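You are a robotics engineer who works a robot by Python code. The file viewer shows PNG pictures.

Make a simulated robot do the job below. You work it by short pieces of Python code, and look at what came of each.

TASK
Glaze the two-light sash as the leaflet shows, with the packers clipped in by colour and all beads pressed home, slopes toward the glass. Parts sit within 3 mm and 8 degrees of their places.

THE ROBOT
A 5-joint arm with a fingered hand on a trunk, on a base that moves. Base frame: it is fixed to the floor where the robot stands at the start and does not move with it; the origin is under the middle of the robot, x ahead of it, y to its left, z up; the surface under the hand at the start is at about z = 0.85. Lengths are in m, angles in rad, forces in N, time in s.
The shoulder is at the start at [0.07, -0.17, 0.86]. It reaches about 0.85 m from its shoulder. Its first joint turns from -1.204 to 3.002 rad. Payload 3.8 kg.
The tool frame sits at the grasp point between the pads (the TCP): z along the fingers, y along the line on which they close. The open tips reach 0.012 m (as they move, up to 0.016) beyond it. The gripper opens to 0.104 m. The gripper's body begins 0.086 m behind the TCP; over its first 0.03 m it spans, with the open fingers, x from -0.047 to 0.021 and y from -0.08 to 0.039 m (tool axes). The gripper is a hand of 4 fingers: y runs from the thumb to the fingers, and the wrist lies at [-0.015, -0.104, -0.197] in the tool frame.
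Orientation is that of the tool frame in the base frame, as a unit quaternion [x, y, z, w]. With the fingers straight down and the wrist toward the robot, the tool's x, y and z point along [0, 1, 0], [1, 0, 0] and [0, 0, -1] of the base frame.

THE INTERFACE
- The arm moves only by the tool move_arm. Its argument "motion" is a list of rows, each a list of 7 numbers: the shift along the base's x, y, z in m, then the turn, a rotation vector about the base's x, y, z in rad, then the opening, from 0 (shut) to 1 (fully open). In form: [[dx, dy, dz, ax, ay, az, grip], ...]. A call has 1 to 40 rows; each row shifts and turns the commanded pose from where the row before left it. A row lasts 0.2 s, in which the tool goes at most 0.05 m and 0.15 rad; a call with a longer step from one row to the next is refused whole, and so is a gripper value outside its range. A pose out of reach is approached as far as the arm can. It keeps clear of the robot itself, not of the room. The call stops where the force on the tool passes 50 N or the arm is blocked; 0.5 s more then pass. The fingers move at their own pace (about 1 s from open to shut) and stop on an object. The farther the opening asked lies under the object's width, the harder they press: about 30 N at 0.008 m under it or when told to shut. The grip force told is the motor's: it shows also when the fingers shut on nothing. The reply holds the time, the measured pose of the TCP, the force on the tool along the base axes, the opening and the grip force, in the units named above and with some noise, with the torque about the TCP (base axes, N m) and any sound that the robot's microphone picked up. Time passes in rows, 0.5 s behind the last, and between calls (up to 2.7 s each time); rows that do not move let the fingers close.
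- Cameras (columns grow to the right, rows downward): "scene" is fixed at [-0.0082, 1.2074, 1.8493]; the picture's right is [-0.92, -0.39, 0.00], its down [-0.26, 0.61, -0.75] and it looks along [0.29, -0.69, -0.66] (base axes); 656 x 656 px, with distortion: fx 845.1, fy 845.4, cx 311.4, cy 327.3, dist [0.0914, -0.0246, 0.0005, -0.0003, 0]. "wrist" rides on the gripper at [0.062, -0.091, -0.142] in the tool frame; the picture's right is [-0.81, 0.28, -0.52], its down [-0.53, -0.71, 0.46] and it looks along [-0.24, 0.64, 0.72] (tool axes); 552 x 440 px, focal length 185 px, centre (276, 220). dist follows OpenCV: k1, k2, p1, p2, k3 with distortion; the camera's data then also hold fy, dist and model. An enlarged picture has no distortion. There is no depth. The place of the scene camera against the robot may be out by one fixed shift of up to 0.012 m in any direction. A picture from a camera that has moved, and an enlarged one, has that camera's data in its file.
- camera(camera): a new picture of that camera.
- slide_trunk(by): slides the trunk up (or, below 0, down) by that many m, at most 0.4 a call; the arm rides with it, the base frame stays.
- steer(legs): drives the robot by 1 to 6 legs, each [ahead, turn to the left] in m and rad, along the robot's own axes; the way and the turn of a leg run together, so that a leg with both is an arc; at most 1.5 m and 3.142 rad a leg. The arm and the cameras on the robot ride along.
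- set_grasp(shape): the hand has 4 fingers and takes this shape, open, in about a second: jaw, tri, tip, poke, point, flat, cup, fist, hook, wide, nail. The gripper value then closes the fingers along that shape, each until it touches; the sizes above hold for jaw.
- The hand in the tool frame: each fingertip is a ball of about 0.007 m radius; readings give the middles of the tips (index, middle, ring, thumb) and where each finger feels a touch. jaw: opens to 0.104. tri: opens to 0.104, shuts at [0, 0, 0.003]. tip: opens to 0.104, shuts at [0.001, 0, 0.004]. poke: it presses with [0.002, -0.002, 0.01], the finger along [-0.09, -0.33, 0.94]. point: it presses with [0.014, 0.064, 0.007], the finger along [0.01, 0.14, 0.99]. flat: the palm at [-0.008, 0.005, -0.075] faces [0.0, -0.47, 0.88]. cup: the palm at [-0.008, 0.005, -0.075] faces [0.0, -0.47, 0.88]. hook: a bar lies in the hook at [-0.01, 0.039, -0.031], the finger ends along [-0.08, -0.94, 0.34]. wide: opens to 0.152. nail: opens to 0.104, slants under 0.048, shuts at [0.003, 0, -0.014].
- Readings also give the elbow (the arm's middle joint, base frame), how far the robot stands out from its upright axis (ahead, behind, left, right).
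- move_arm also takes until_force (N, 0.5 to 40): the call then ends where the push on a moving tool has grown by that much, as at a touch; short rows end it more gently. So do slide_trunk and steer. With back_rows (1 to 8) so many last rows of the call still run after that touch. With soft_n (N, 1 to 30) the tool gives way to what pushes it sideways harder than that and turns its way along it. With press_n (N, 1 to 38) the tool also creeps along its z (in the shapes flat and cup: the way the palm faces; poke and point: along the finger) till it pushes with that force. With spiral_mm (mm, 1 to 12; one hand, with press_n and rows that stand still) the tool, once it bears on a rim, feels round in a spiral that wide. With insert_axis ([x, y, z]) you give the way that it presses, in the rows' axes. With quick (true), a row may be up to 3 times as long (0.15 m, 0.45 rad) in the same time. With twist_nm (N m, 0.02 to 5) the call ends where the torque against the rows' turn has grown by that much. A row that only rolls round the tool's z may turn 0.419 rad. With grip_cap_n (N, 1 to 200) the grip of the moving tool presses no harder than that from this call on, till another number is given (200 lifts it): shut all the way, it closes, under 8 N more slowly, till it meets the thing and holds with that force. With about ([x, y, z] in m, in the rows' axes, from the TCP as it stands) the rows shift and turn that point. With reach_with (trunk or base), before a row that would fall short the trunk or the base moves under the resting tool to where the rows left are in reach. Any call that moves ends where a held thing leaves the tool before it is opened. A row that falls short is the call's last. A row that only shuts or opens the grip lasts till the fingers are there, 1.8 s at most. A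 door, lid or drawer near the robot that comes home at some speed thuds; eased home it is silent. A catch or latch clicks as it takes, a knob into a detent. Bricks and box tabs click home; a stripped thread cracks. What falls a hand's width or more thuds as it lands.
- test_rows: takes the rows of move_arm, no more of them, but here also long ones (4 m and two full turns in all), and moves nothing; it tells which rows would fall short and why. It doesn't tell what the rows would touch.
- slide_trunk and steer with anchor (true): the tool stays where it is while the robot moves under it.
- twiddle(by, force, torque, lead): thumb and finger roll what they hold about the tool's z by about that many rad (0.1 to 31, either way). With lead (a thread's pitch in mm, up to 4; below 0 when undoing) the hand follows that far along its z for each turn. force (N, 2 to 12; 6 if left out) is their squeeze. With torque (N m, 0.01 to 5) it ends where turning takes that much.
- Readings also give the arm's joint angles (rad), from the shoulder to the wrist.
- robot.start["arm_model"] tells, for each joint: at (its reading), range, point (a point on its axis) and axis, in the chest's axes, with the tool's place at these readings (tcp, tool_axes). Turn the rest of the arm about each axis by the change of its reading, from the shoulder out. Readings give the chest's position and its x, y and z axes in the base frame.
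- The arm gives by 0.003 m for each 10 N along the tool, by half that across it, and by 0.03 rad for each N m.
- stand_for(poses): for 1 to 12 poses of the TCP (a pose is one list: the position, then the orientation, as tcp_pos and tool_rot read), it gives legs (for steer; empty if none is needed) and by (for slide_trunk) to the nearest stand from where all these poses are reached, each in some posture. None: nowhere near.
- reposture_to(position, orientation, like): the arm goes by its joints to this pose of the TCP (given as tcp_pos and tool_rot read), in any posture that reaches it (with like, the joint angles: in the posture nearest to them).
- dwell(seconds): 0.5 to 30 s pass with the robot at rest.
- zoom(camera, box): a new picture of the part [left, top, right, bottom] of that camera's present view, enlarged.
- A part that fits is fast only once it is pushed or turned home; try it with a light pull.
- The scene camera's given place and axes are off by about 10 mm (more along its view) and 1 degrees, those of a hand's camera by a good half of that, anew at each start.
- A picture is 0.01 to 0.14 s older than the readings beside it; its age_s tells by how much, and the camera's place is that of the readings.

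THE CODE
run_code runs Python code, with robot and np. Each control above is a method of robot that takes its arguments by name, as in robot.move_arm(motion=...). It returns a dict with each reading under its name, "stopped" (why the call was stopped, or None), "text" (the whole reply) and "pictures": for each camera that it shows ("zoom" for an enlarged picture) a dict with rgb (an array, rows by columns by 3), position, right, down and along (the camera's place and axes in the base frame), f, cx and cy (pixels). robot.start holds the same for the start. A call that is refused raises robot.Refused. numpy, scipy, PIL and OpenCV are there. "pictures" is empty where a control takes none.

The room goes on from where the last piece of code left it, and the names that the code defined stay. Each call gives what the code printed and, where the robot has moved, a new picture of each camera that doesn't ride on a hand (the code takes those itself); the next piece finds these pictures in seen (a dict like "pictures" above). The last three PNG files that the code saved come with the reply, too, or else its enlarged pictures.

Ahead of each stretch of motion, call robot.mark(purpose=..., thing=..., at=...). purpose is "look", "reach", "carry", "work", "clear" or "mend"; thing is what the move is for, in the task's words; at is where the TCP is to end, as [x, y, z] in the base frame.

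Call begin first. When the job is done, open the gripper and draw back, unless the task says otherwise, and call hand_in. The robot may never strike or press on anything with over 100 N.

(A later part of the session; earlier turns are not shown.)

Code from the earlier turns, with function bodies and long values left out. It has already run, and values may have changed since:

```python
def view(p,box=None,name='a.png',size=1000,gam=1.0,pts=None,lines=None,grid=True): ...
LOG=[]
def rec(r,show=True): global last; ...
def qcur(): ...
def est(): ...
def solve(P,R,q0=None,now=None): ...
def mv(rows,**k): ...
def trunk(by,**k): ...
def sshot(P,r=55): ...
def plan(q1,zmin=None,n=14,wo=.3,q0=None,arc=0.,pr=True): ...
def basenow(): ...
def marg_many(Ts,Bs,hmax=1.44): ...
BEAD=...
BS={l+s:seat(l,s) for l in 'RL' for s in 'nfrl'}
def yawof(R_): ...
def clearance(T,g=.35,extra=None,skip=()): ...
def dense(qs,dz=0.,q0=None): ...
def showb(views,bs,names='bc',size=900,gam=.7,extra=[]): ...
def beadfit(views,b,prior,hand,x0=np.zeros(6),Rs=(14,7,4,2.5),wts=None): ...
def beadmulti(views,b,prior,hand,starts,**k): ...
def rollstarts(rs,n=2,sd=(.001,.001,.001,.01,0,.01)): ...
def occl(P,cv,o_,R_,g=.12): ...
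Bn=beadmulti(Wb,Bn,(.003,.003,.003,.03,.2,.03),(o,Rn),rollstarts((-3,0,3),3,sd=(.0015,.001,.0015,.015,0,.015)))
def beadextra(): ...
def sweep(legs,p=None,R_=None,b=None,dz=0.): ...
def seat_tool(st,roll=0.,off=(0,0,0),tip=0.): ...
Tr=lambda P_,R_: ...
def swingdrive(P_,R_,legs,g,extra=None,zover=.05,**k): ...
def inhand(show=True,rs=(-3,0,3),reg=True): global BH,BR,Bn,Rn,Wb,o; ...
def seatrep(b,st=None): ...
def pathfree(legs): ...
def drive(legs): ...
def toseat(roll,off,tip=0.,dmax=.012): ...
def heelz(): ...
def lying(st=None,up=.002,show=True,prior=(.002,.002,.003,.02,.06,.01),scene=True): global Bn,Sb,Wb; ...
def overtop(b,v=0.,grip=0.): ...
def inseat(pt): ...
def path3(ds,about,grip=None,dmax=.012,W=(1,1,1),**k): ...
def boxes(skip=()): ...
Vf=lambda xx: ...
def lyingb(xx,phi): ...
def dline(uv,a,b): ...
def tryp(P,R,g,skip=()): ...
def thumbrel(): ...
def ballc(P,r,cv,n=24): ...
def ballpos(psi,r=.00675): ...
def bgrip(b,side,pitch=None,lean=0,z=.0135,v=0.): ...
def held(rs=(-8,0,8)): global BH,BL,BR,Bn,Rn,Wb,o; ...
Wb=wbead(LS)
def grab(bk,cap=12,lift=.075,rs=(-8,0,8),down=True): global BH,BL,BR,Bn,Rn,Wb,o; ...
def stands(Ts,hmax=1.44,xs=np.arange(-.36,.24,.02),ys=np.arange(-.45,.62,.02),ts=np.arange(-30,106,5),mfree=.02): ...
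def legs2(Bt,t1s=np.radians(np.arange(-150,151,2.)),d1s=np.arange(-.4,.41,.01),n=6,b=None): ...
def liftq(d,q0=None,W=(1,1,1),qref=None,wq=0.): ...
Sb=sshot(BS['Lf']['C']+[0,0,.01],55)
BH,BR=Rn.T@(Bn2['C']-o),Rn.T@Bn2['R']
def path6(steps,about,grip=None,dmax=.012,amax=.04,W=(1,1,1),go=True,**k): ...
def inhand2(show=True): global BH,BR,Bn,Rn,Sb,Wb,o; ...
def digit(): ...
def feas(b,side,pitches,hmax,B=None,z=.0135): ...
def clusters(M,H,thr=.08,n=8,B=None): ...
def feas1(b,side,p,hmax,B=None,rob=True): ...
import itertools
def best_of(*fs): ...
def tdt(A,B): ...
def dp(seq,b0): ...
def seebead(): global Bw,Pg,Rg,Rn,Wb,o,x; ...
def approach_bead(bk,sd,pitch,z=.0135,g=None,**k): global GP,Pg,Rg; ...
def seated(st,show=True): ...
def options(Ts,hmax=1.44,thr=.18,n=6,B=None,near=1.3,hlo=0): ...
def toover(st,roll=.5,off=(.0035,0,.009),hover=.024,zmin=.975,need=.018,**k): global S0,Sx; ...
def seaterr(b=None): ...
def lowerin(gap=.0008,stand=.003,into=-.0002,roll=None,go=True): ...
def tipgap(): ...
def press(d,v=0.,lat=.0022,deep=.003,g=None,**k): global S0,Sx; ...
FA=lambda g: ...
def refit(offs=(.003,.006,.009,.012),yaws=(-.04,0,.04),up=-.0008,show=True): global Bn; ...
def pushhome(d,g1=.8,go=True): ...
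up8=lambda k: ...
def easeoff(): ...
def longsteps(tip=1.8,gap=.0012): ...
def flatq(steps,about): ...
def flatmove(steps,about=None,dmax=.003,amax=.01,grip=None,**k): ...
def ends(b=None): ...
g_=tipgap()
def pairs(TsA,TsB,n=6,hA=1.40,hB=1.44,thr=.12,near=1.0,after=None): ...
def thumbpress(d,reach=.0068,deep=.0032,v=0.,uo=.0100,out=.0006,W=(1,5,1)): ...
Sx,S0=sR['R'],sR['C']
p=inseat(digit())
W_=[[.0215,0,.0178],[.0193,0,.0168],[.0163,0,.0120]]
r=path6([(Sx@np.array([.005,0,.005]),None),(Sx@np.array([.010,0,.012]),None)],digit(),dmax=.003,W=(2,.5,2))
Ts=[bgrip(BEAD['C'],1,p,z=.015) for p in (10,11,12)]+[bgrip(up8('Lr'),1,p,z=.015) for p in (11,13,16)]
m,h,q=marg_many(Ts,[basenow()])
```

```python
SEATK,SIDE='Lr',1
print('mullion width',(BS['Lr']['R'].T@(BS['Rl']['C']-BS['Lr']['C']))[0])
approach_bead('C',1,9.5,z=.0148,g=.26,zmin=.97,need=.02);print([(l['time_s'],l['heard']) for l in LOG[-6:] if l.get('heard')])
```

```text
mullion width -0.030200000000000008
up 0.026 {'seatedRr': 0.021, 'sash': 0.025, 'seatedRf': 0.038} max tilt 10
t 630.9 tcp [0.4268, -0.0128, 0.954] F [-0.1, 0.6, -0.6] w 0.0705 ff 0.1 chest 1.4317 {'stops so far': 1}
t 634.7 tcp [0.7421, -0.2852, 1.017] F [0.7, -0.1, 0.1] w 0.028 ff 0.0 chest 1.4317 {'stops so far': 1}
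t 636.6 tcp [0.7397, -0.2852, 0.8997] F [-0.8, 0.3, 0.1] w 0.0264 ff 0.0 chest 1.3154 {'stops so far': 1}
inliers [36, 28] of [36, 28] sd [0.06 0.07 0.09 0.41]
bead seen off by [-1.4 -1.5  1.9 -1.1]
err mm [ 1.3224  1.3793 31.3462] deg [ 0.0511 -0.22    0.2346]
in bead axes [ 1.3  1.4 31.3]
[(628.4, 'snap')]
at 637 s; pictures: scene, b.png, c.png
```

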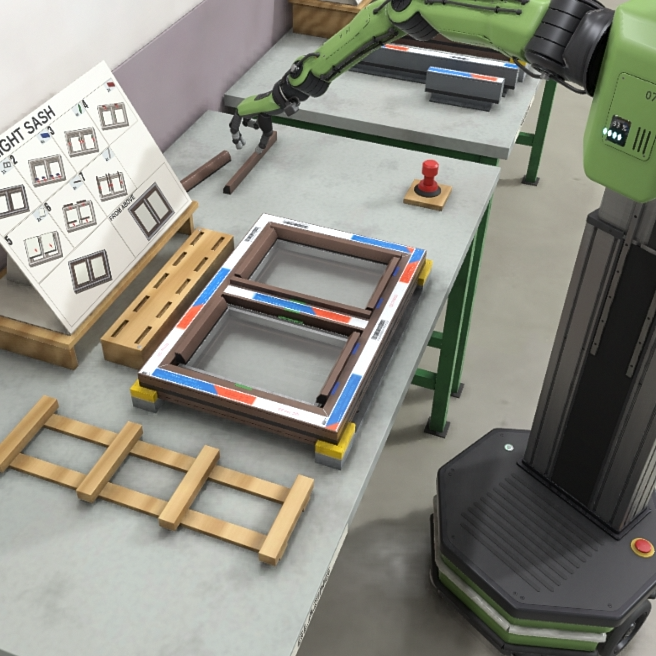

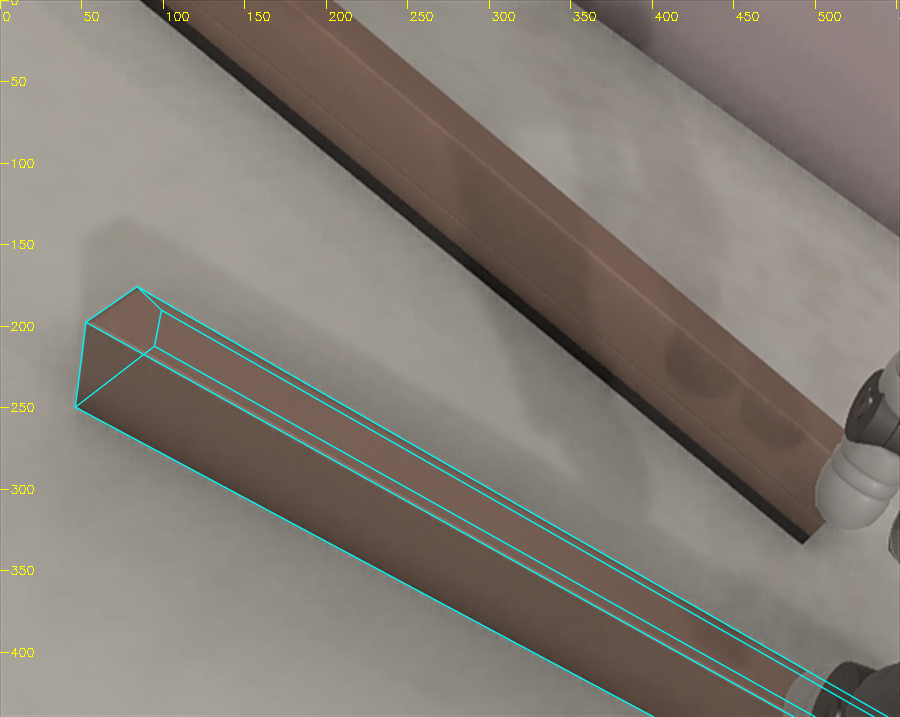

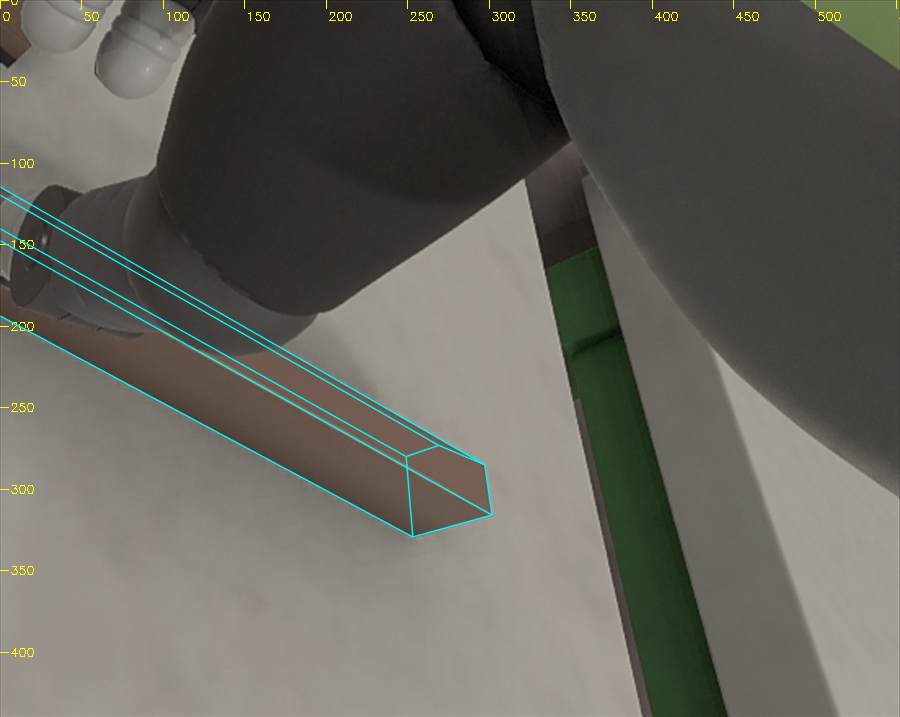

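```python
grab('C',lift=.11)
Sx,S0=BS['Lr']['R'],BS['Lr']['C']
P_,R_=seat_tool('Lr',-.5,(-.003,0,.016));q,dh=solve(P_,R_);print(np.round(np.degrees(q)),dh,np.round(np.degrees(qcur())))
qs=plan(q,zmin=.99);T=dense(qs);print(clearance(T,.12,beadextra()));print(np.round([np.r_[t[0],yawof(t[1])] for t in T][::4],3))
```

```text
t 637.6 tcp [0.7404, -0.2847, 0.8681] F [-0.6, 0.1, 0.3] w 0.0264 ff 0.1 chest 1.2841 {'stops so far': 1}
height error mm -1.3 None
t 639.1 tcp [0.7405, -0.2849, 0.8681] F [-0.2, -0.2, 0.4] w 0.009 ff 12.2 chest 1.2841 {'mean force': [-0.22, -0.15, 0.44], 'touch': [[0.0073, 0.0082, 0.0058], [-0.0089, 0.0071, 0.0058], None, [0.0009, -0.0086, 0.0042]], 'stops so far': 1}
[[0.0081, 0.0106, 0.0041], [-0.0086, 0.0105, 0.0034], [-0.0251, -0.0068, -0.0615], [0.0001, -0.0145, 0.0028]]
BH at the pinch [ -2.  -11.7  14. ]
t 641.0 tcp [0.7405, -0.2842, 0.9756] F [-0.5, 0.0, -0.3] w 0.0089 ff 12.0 chest 1.3922 {'touch': [[0.0083, 0.0064, 0.0067], [-0.0093, 0.0075, 0.0056], None, [0.0004, -0.0085, 0.0043]], 'stops so far': 1}
[[0.0081, 0.0106, 0.0041], [-0.0086, 0.0105, 0.0034], [-0.0247, -0.0047, -0.0653], [0.0001, -0.0145, 0.0028]]
score 84 of 93 (next [84, 84, 83, 83]) moved mm [ 1.2 -0.7 -0.9] deg (tip, roll, yaw) [-0.6  1.1  0.7] sd [0.25 0.48 0.3  0.26 0.33 0.23]
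BH [ -2.9 -10.9  14.9] BR [-0.6 10.8  0.5] tips in bead frame [[19.2, 10.7, 14.8], [18.8, -6.0, 15.2], [-5.8, 2.9, 11.2]]
[-32. 120. 115.  -1. 103.] -0.2236318048199277 [-54.  80.  48.   1. 128.]
plan: turn-off 10.3 deg, max tilt 11.6, zmin 0.990, step max 0.10 mean 0.08, side 0.075
{'ledge': 0.038, 'leaflet': 0.049, 'seatedRf': 0.05}
[[ 0.742 -0.285  0.977  1.116]
 [ 0.75  -0.222  0.99  10.012]
 [ 0.738 -0.165  0.99  18.77 ]
 [ 0.716 -0.107  0.99  27.736]
 [ 0.684 -0.051  0.99  36.681]
 [ 0.643 -0.002  0.99  45.317]
 [ 0.597  0.041  0.993 53.583]
 [ 0.554  0.086  1.01  61.832]
 [ 0.515  0.133  1.041 70.253]
 [ 0.478  0.177  1.085 78.653]
 [ 0.441  0.214  1.137 86.646]]
at 641 s; pictures: scene, b.png, c.png
```

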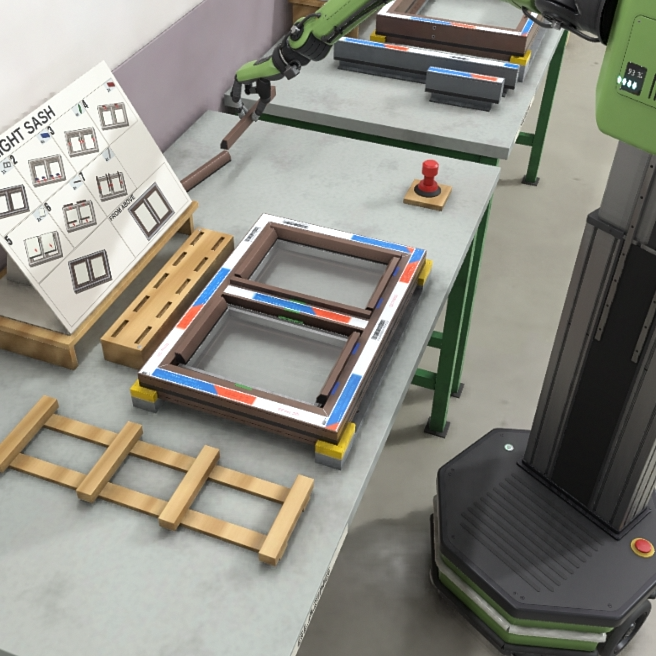

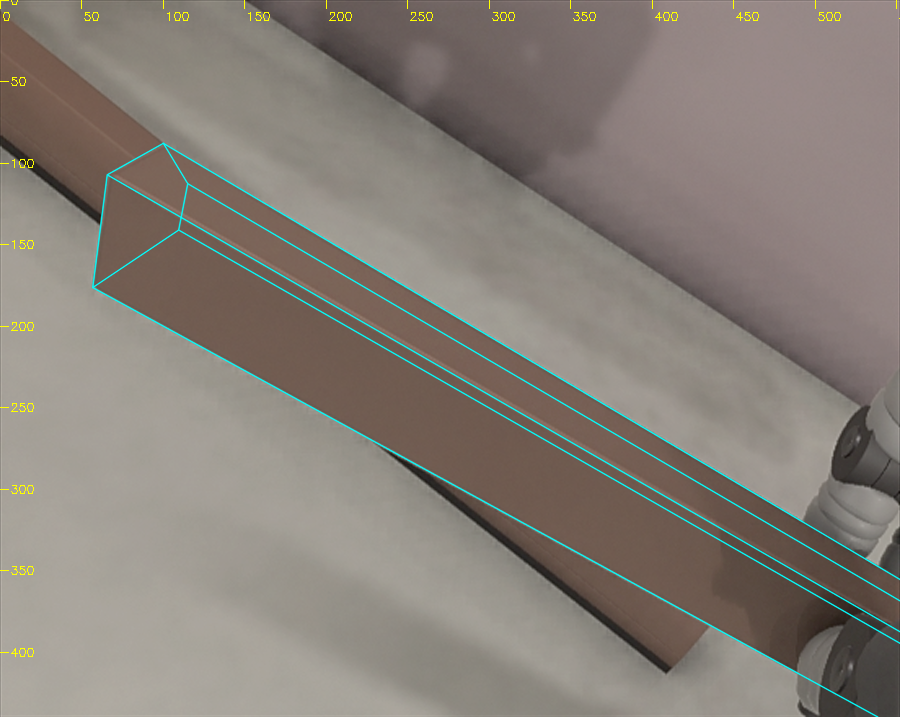

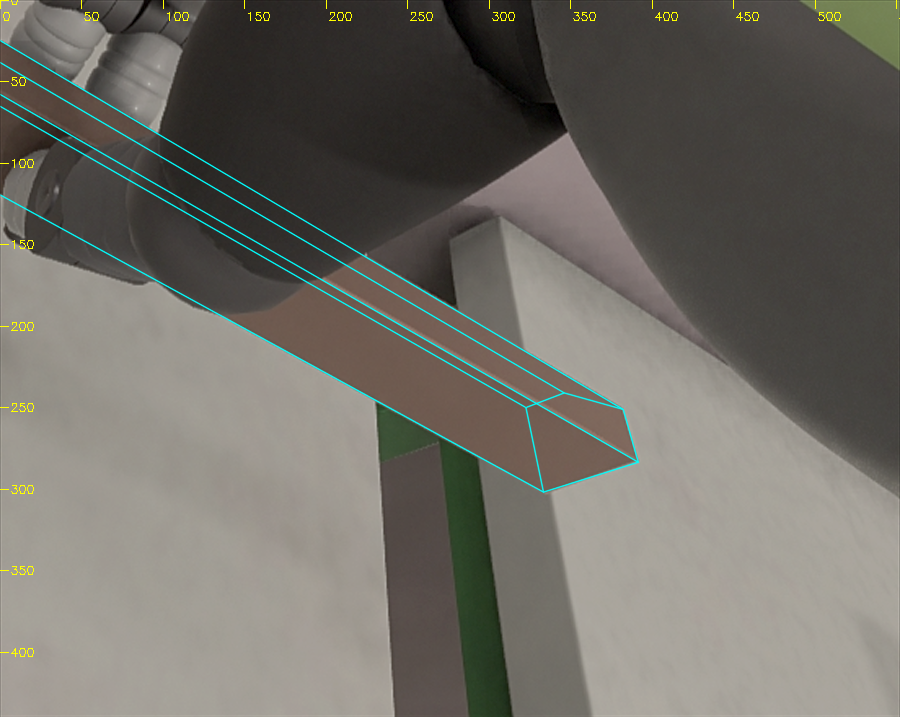

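```python
bx=[b for b in boxes() if b[0]=='leaflet'][0];print(bx[2])
Cn=np.array([bx[1]+bx[2]@(np.array(bx[3])*s) for s in itertools.product((-1,1),repeat=3)])
L_=[(Cn[i],Cn[j]) for i in range(8) for j in range(i) if bin(i^j).count('1')==1]
L_+=[(t[0]+t[1]@(BH+BR@[0,-BL/2,0]),t[0]+t[1]@(BH+BR@[0,BL/2,0])) for t in T[:24:4]]
S1=sshot(np.array([.78,.05,1.0]),160);view(S1,name='a.png',size=900,lines=L_)
```

```text
[[ 0.866  0.     0.5  ]
 [ 0.     1.     0.   ]
 [-0.5    0.     0.866]]
at 641 s; pictures: a.png
```

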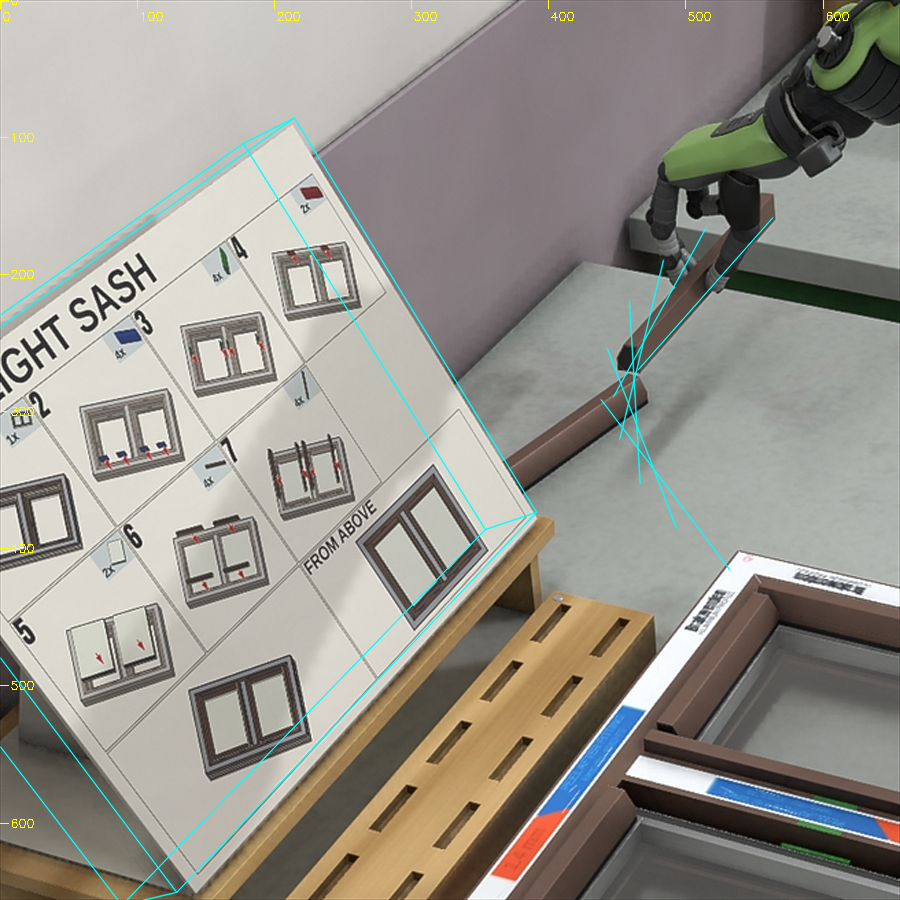

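```python
toover('Lr',roll=-.5,off=(-.003,0,.016),hover=.031,zmin=.99,need=.025)
d=inhand2();print(tipgap(),last['fingertips'])
def sens(): return flatq([((.001,0),(0,0,0)),((0,.001),(0,0,0)),((0,0),(1,0,0)),((0,0),(0,1,0)),((0,0),(0,0,1))],BH)[1]*1e3
print(np.round(sens(),2))
```

```text
up 0.000 {'ledge': 0.038, 'leaflet': 0.049, 'seatedRf': 0.05} max tilt 12
t 646.0 tcp [0.4208, 0.2287, 1.1633] F [-0.9, -0.5, -0.6] w 0.0087 ff 12.4 chest 1.3922 {'touch': [[0.0073, 0.0072, 0.0062], [-0.0091, 0.0066, 0.0051], None, [-0.0005, -0.0091, 0.0039]], 'stops so far': 1}
t 648.9 tcp [0.4207, 0.2279, 0.9507] F [-0.7, -0.7, -1.2] w 0.0091 ff 11.9 chest 1.1807 {'touch': [[0.0093, 0.006, 0.0053], [-0.0096, 0.0075, 0.005], None, [-0.0009, -0.0085, 0.005]], 'stops so far': 1}
reg pts 26 lines 156 rms 0.17 off mm [-1.3297 -1.0899 -1.3009] mrad [0.1479 1.5338 1.0784]
score 169 of 223 (next [168, 168, 168, 168]) moved mm [ 0.1  0.8 -0.3] deg (tip, roll, yaw) [0.2 0.8 0.9] sd [0.05 0.08 0.06 0.04 0.29 0.04]
bead at: off wall -2.2, along 0.8, up 28.2 mm; tip, roll, yaw [0.4 0.2 0.6] heel ends (off wall, up) [[-0.9, 27.4], [-3.5, 29.0]]
0.017916512959457287 [[0.0088, 0.0104, 0.0038], [-0.0083, 0.0111, 0.0037], [-0.0247, -0.0047, -0.0653], [0.0001, -0.0145, 0.0028]]
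[ 1.89 -0.08  1.3  -1.02  1.49]
at 649 s; pictures: scene, b.png, c.png, a.png
```

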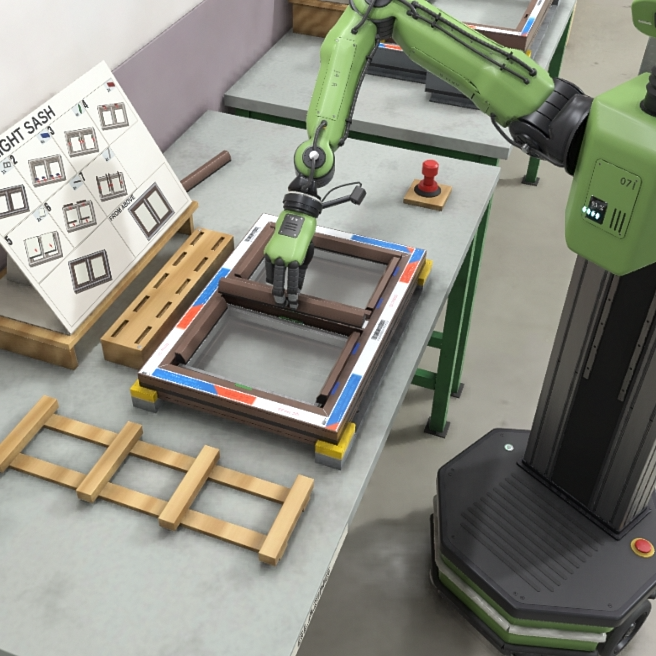

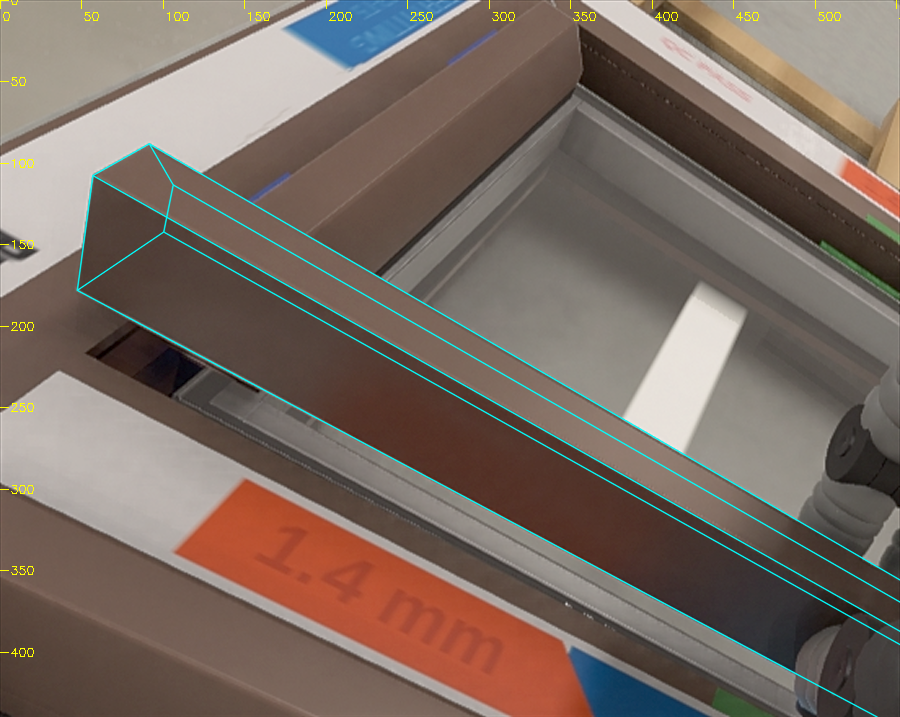

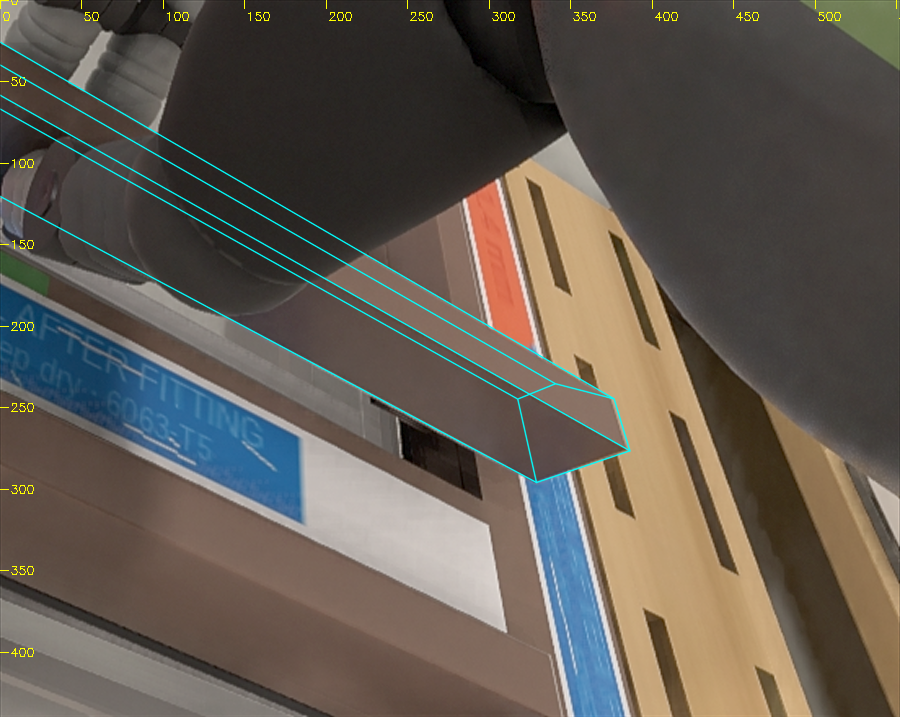

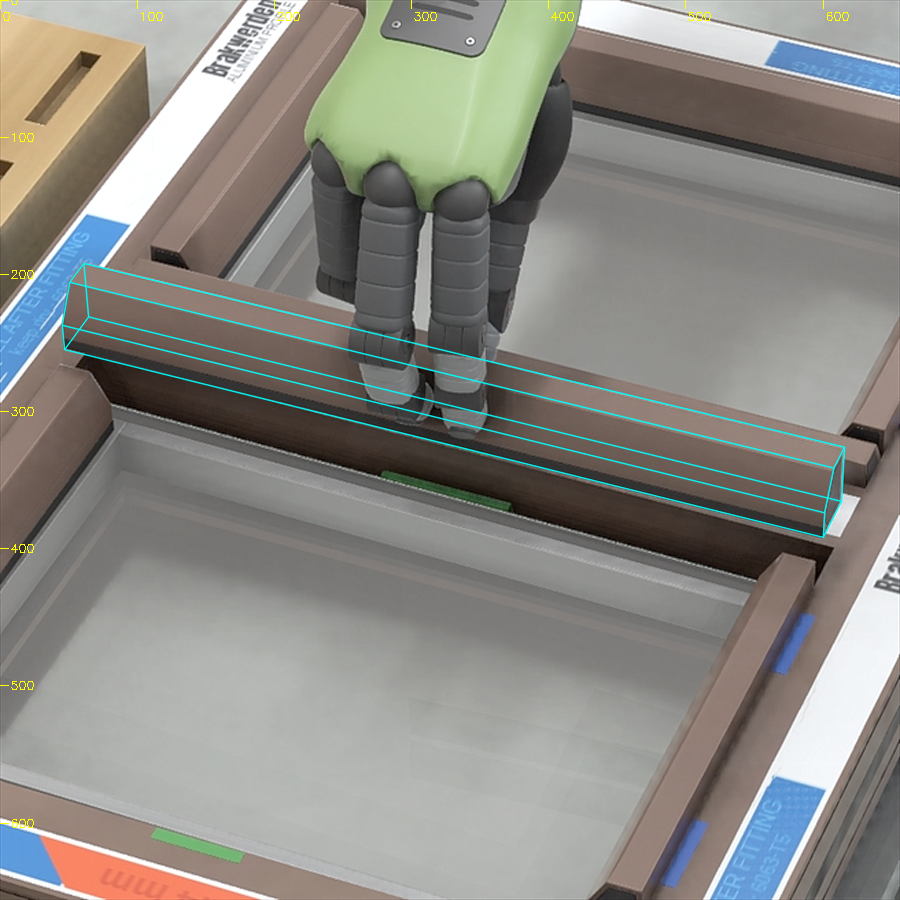

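```python
d,a=seaterr();r=trunk(.0150-d[2]+.0003);d=inhand2(show=False);d,a=seaterr();a=np.degrees(a)
stp=[((.0011-d[0],.0015-d[1]),(.5-a[0],.8-a[1],-a[2]))];dz=flatq(stp,BH)[1][0];print(dz)
assert ends()[:,2].min()>.0125 and d[2]+dz<.0203
r=flatmove(stp);d=inhand2(show=False)
assert ends()[:,0].min()>.0002 and ends()[:,2].max()<.0218
g_=tipgap();r=trunk(-(g_-.0003),until_force=4);print(r['stopped'],r.get('heard'));d=inhand2();print(tipgap())
```

```text
t 649.8 tcp [0.4214, 0.2284, 0.94] F [-1.2, 0.2, -0.2] w 0.0091 ff 12.1 chest 1.1691 {'touch': [[0.0093, 0.006, 0.0039], [-0.0092, 0.0057, 0.0052], None, [0.0002, -0.0089, 0.0048]], 'stops so far': 1}
reg pts 21 lines 151 rms 0.25 off mm [-1.2425 -1.759  -1.1494] mrad [ 0.8321  2.0151 -0.1427]
score 167 of 222 (next [166, 166, 166, 166]) moved mm [ 0.1 -0.1 -0.4] deg (tip, roll, yaw) [0.1 1.1 0.1] sd [0.05 0.09 0.06 0.04 0.31 0.04]
bead at: off wall -2.5, along 0.2, up 15.6 mm; tip, roll, yaw [0.4 1.2 0.7] heel ends (off wall, up) [[-1.0, 14.7], [-4.1, 16.5]]
0.006354380790406955
Traceback (most recent call last):
  File "code298", line 3, in <module>
    assert ends()[:,2].min()>.0125 and d[2]+dz<.0203
           ^^^^^^^^^^^^^^^^^^^^^^^^^^^^^^^^^^^^^^^^^
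AssertionError
at 650 s; pictures: scene, 2146_zoom.png, 2147_zoom.png, 2148_zoom.png
```

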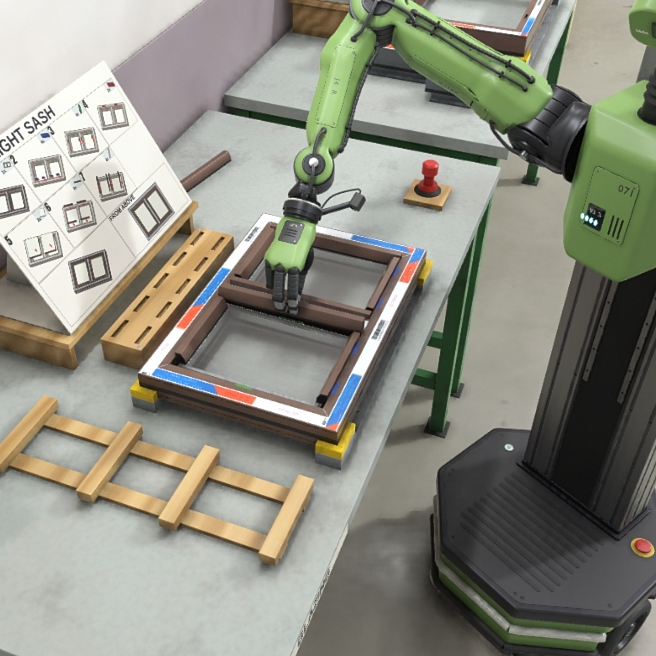

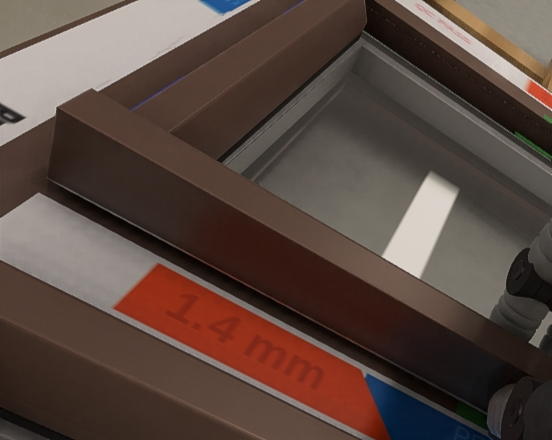

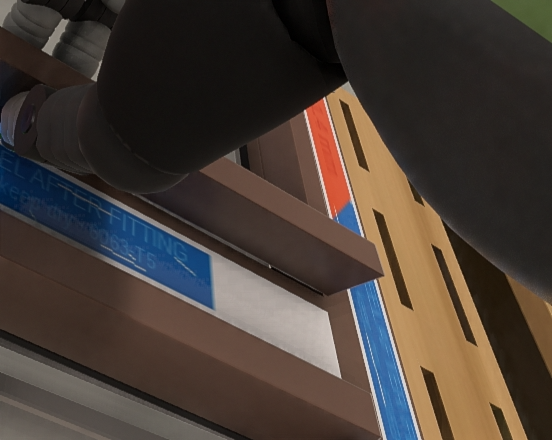

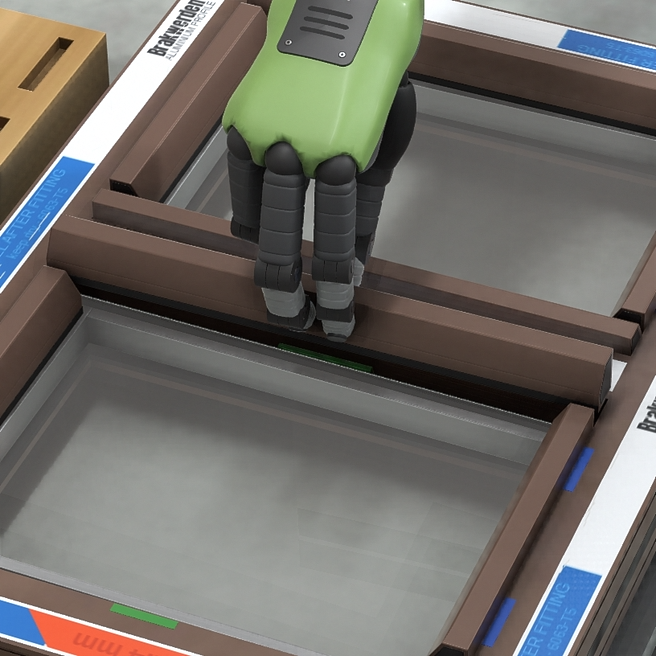

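```python
stp=[((.0009-d[0],-.0015-d[1]),(-.5-a[0],2.0-a[1],-a[2]))];dz=flatq(stp,BH)[1][0];print(dz)
assert d[2]+dz<.0203
r=flatmove(stp);d=inhand2(show=False)
assert ends()[:,0].min()>.0002 and ends()[:,2].max()<.0218
g_=tipgap();r=trunk(-(g_-.0003),until_force=4);print(r['stopped'],r.get('heard'));d=inhand2();print(tipgap())
```

```text
0.0036459462493519945
height gives mm [3.6]
t 650.9 tcp [0.4219, 0.2313, 0.9407] F [-0.3, -2.1, -1.0] w 0.0094 ff 12.2 chest 1.1658 {'touch': [[0.0083, 0.0055, 0.0054], [-0.0084, 0.0063, 0.0047], None, [-0.0001, -0.0089, 0.0034]], 'stops so far': 1}
reg pts 21 lines 153 rms 0.24 off mm [-1.0786 -0.2031 -0.6745] mrad [0.8827 1.8391 0.4867]
score 170 of 223 (next [170, 170, 170, 170]) moved mm [-0.2  0.2  0. ] deg (tip, roll, yaw) [ 0.4 -0.4 -0.2] sd [0.05 0.08 0.06 0.04 0.28 0.04]
bead at: off wall 0.9, along -1.4, up 18.1 mm; tip, roll, yaw [-0.3  1.5  0.1] heel ends (off wall, up) [[1.0, 18.8], [0.7, 17.5]]
t 652.0 tcp [0.4238, 0.2325, 0.9335] F [-0.1, -1.7, 0.8] w 0.0096 ff 12.0 chest 1.1606 {'touch': [[0.0095, 0.0057, 0.0046], [-0.0085, 0.006, 0.0049], None, [-0.0004, -0.0097, 0.004]], 'stops so far': 1}
None None
reg pts 18 lines 149 rms 0.14 off mm [-1.437  -0.5608 -1.5289] mrad [0.0548 1.9665 0.2199]
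score 153 of 223 (next [153, 153, 153, 153]) moved mm [-0.1 -0.2 -0.1] deg (tip, roll, yaw) [-0.5 -0.6  0.1] sd [0.06 0.1  0.06 0.04 0.35 0.04]
bead at: off wall 0.7, along -2.4, up 10.3 mm; tip, roll, yaw [-1.   0.8  0.1] heel ends (off wall, up) [[1.0, 12.5], [0.5, 8.1]]
0.0005016212594471936
at 652 s; pictures: scene, b.png, c.png, a.png
```

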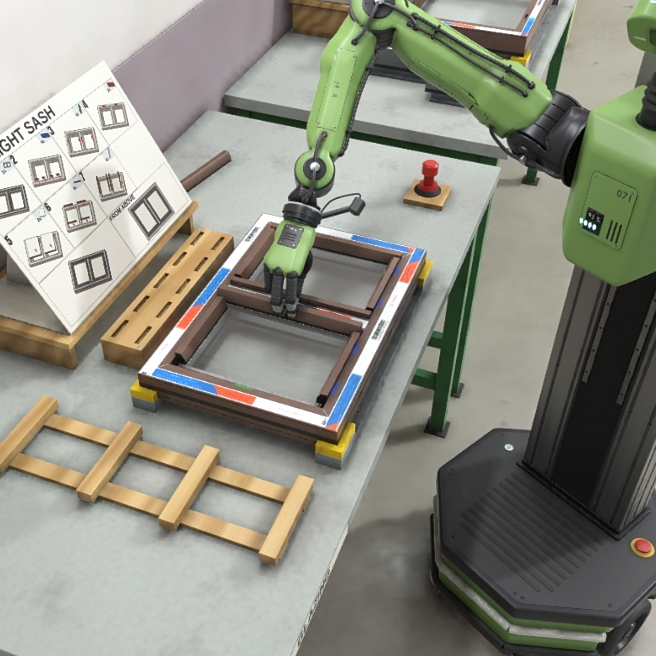

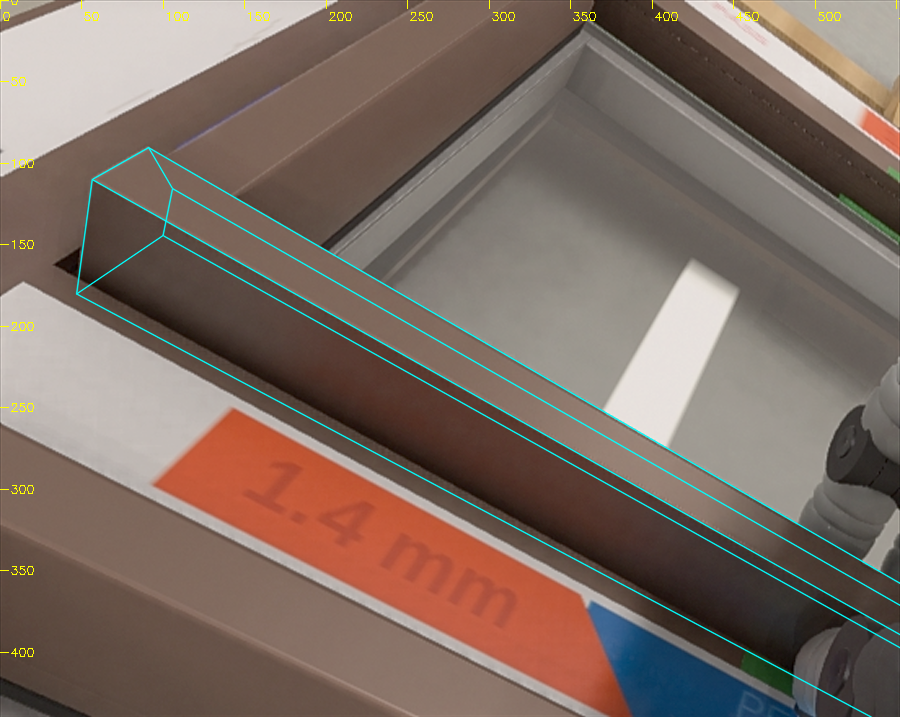

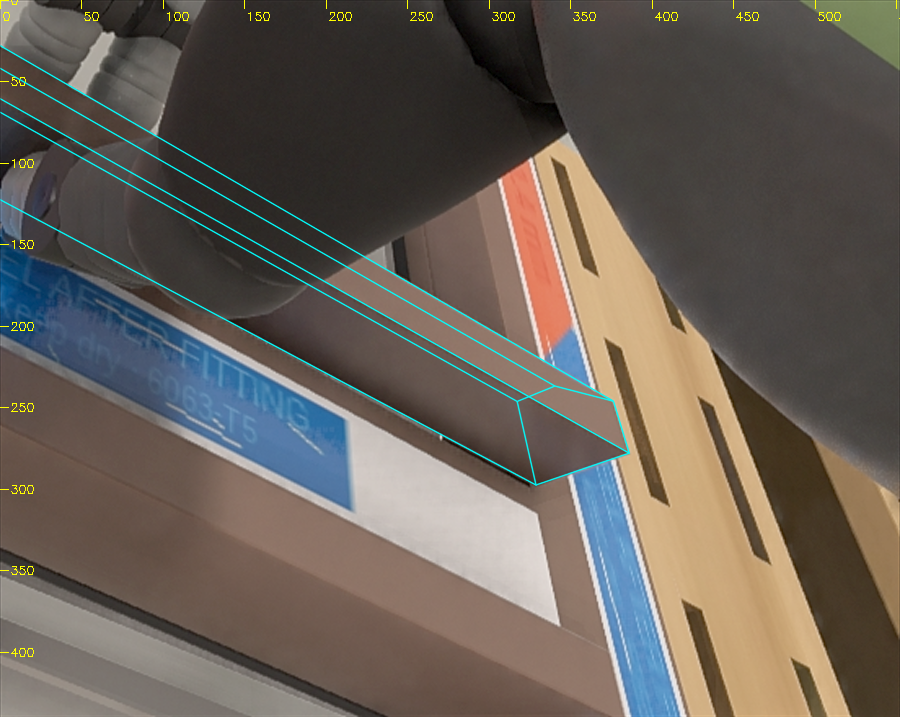

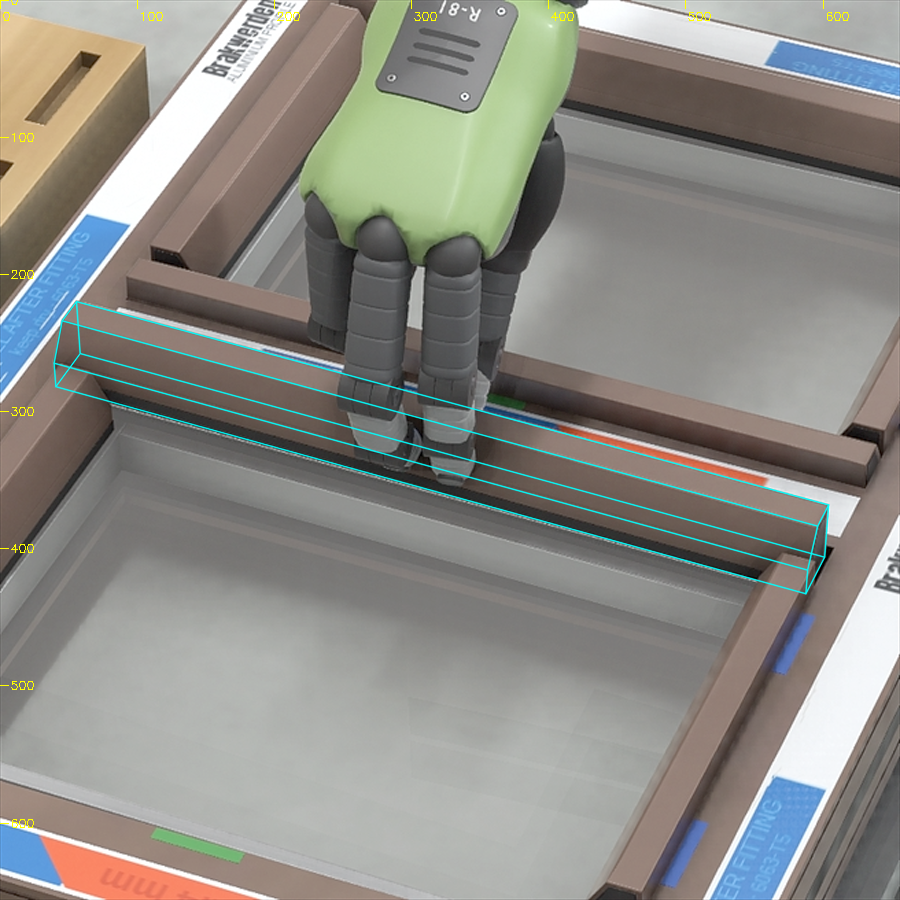

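```python
r=flatmove([((-.0001,.0029),(0,0,0)),((-.0003,.0029),(.6,0,0))],dmax=.0012,amax=.005);print(r.get('heard'));d=inhand2(show=False);print(tipgap())
E=ends()
if E[:,2].max()<.0118:
    r=mv([[0,0,0,0,0,0,.13],[0,0,0,0,0,0,.16]]);print(r.get('heard'),r['fingertips']);d=lying(up=-.0005)
else: showb(Wb,[Bn]);showb([Sb],[Bn],'a')
```

```text
height gives mm [-0.3 -0. ]
t 653.2 tcp [0.4212, 0.2313, 0.9341] F [0.5, -1.7, -1.6] w 0.0096 ff 12.2 chest 1.1606 {'touch': [[0.0095, 0.0049, 0.0048], [-0.0096, 0.0062, 0.005], None, [-0.0001, -0.0098, 0.0036]], 'stops so far': 1}
None
reg pts 17 lines 148 rms 0.13 off mm [-0.5084  0.467  -0.0886] mrad [0.4744 0.5764 1.6761]
score 155 of 223 (next [155, 154, 154, 154]) moved mm [ 0.2 -0.  -0.3] deg (tip, roll, yaw) [-0.4  1.  -0.1] sd [0.05 0.09 0.06 0.04 0.35 0.04]
bead at: off wall 0.6, along 0.5, up 10.4 mm; tip, roll, yaw [-0.9  2.1  0. ] heel ends (off wall, up) [[0.8, 12.5], [0.5, 8.4]]
0.000863009367175982
at 653 s; pictures: scene, b.png, c.png, a.png
```

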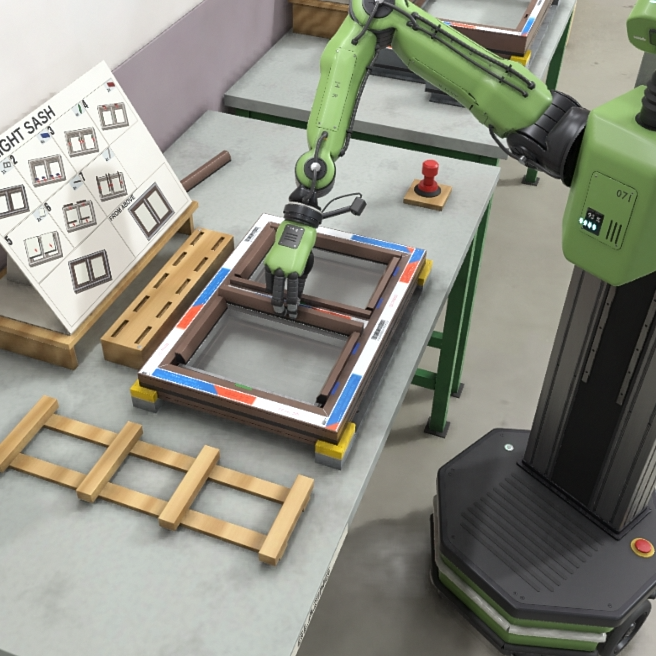

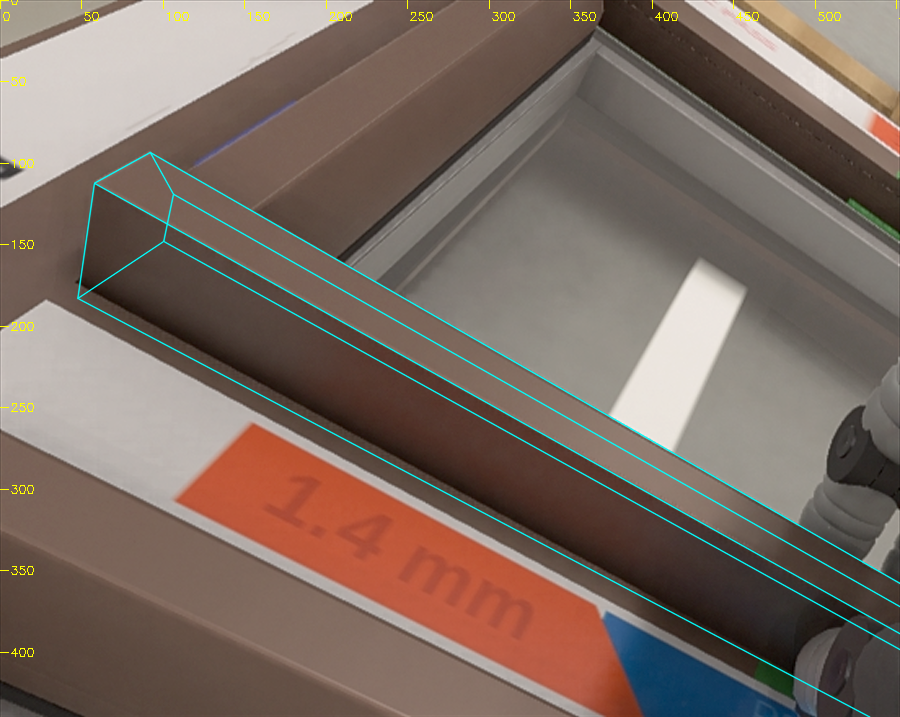

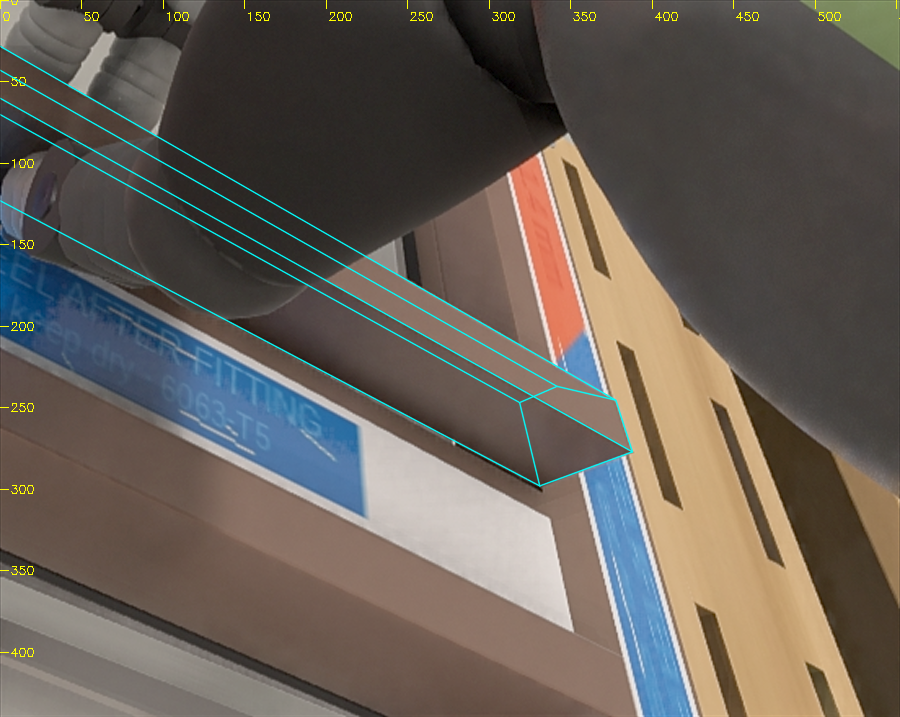

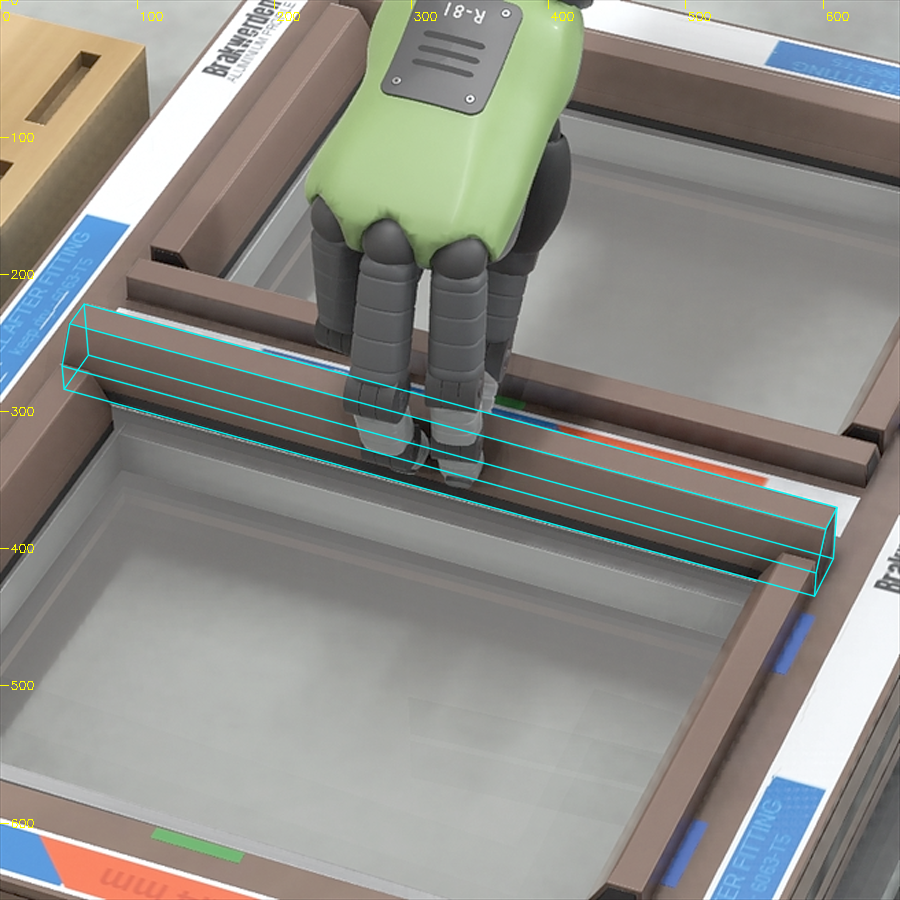

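```python
r=mv([[0,0,0,0,0,0,.13],[0,0,0,0,0,0,.16]]);print(r.get('heard'),r['fingertips']);d=lying(up=-.0005)
```

```text
t 654.4 tcp [0.4211, 0.2316, 0.9345] F [-0.1, -0.8, -0.3] w 0.0143 ff 0.1 chest 1.1606 {'mean force': [0.0, -0.6, -0.44], 'stops so far': 1}
None [[0.0091, 0.0129, 0.0036], [-0.0092, 0.0146, 0.0037], [-0.0247, -0.0047, -0.0653], [-0.0014, -0.018, 0.003]]
reg pts 19 lines 155 rms 0.15 off mm [-0.5292  0.4088 -0.0826] mrad [0.5708 0.4759 1.5606]
score 140 of 224 (next [139, 139, 139, 139]) moved mm [0.7 0.3 0.5] deg (tip, roll, yaw) [ 0.  -4.1  0. ] sd [0.05 0.11 0.06 0.05 0.27 0.04]
bead at: off wall 2.2, along 0.3, up -0.6 mm; tip, roll, yaw [ 0.  -4.1  0. ] heel ends (off wall, up) [[2.3, -0.6], [2.1, -0.5]]
at 654 s; pictures: scene, b.png, c.png, a.png
```

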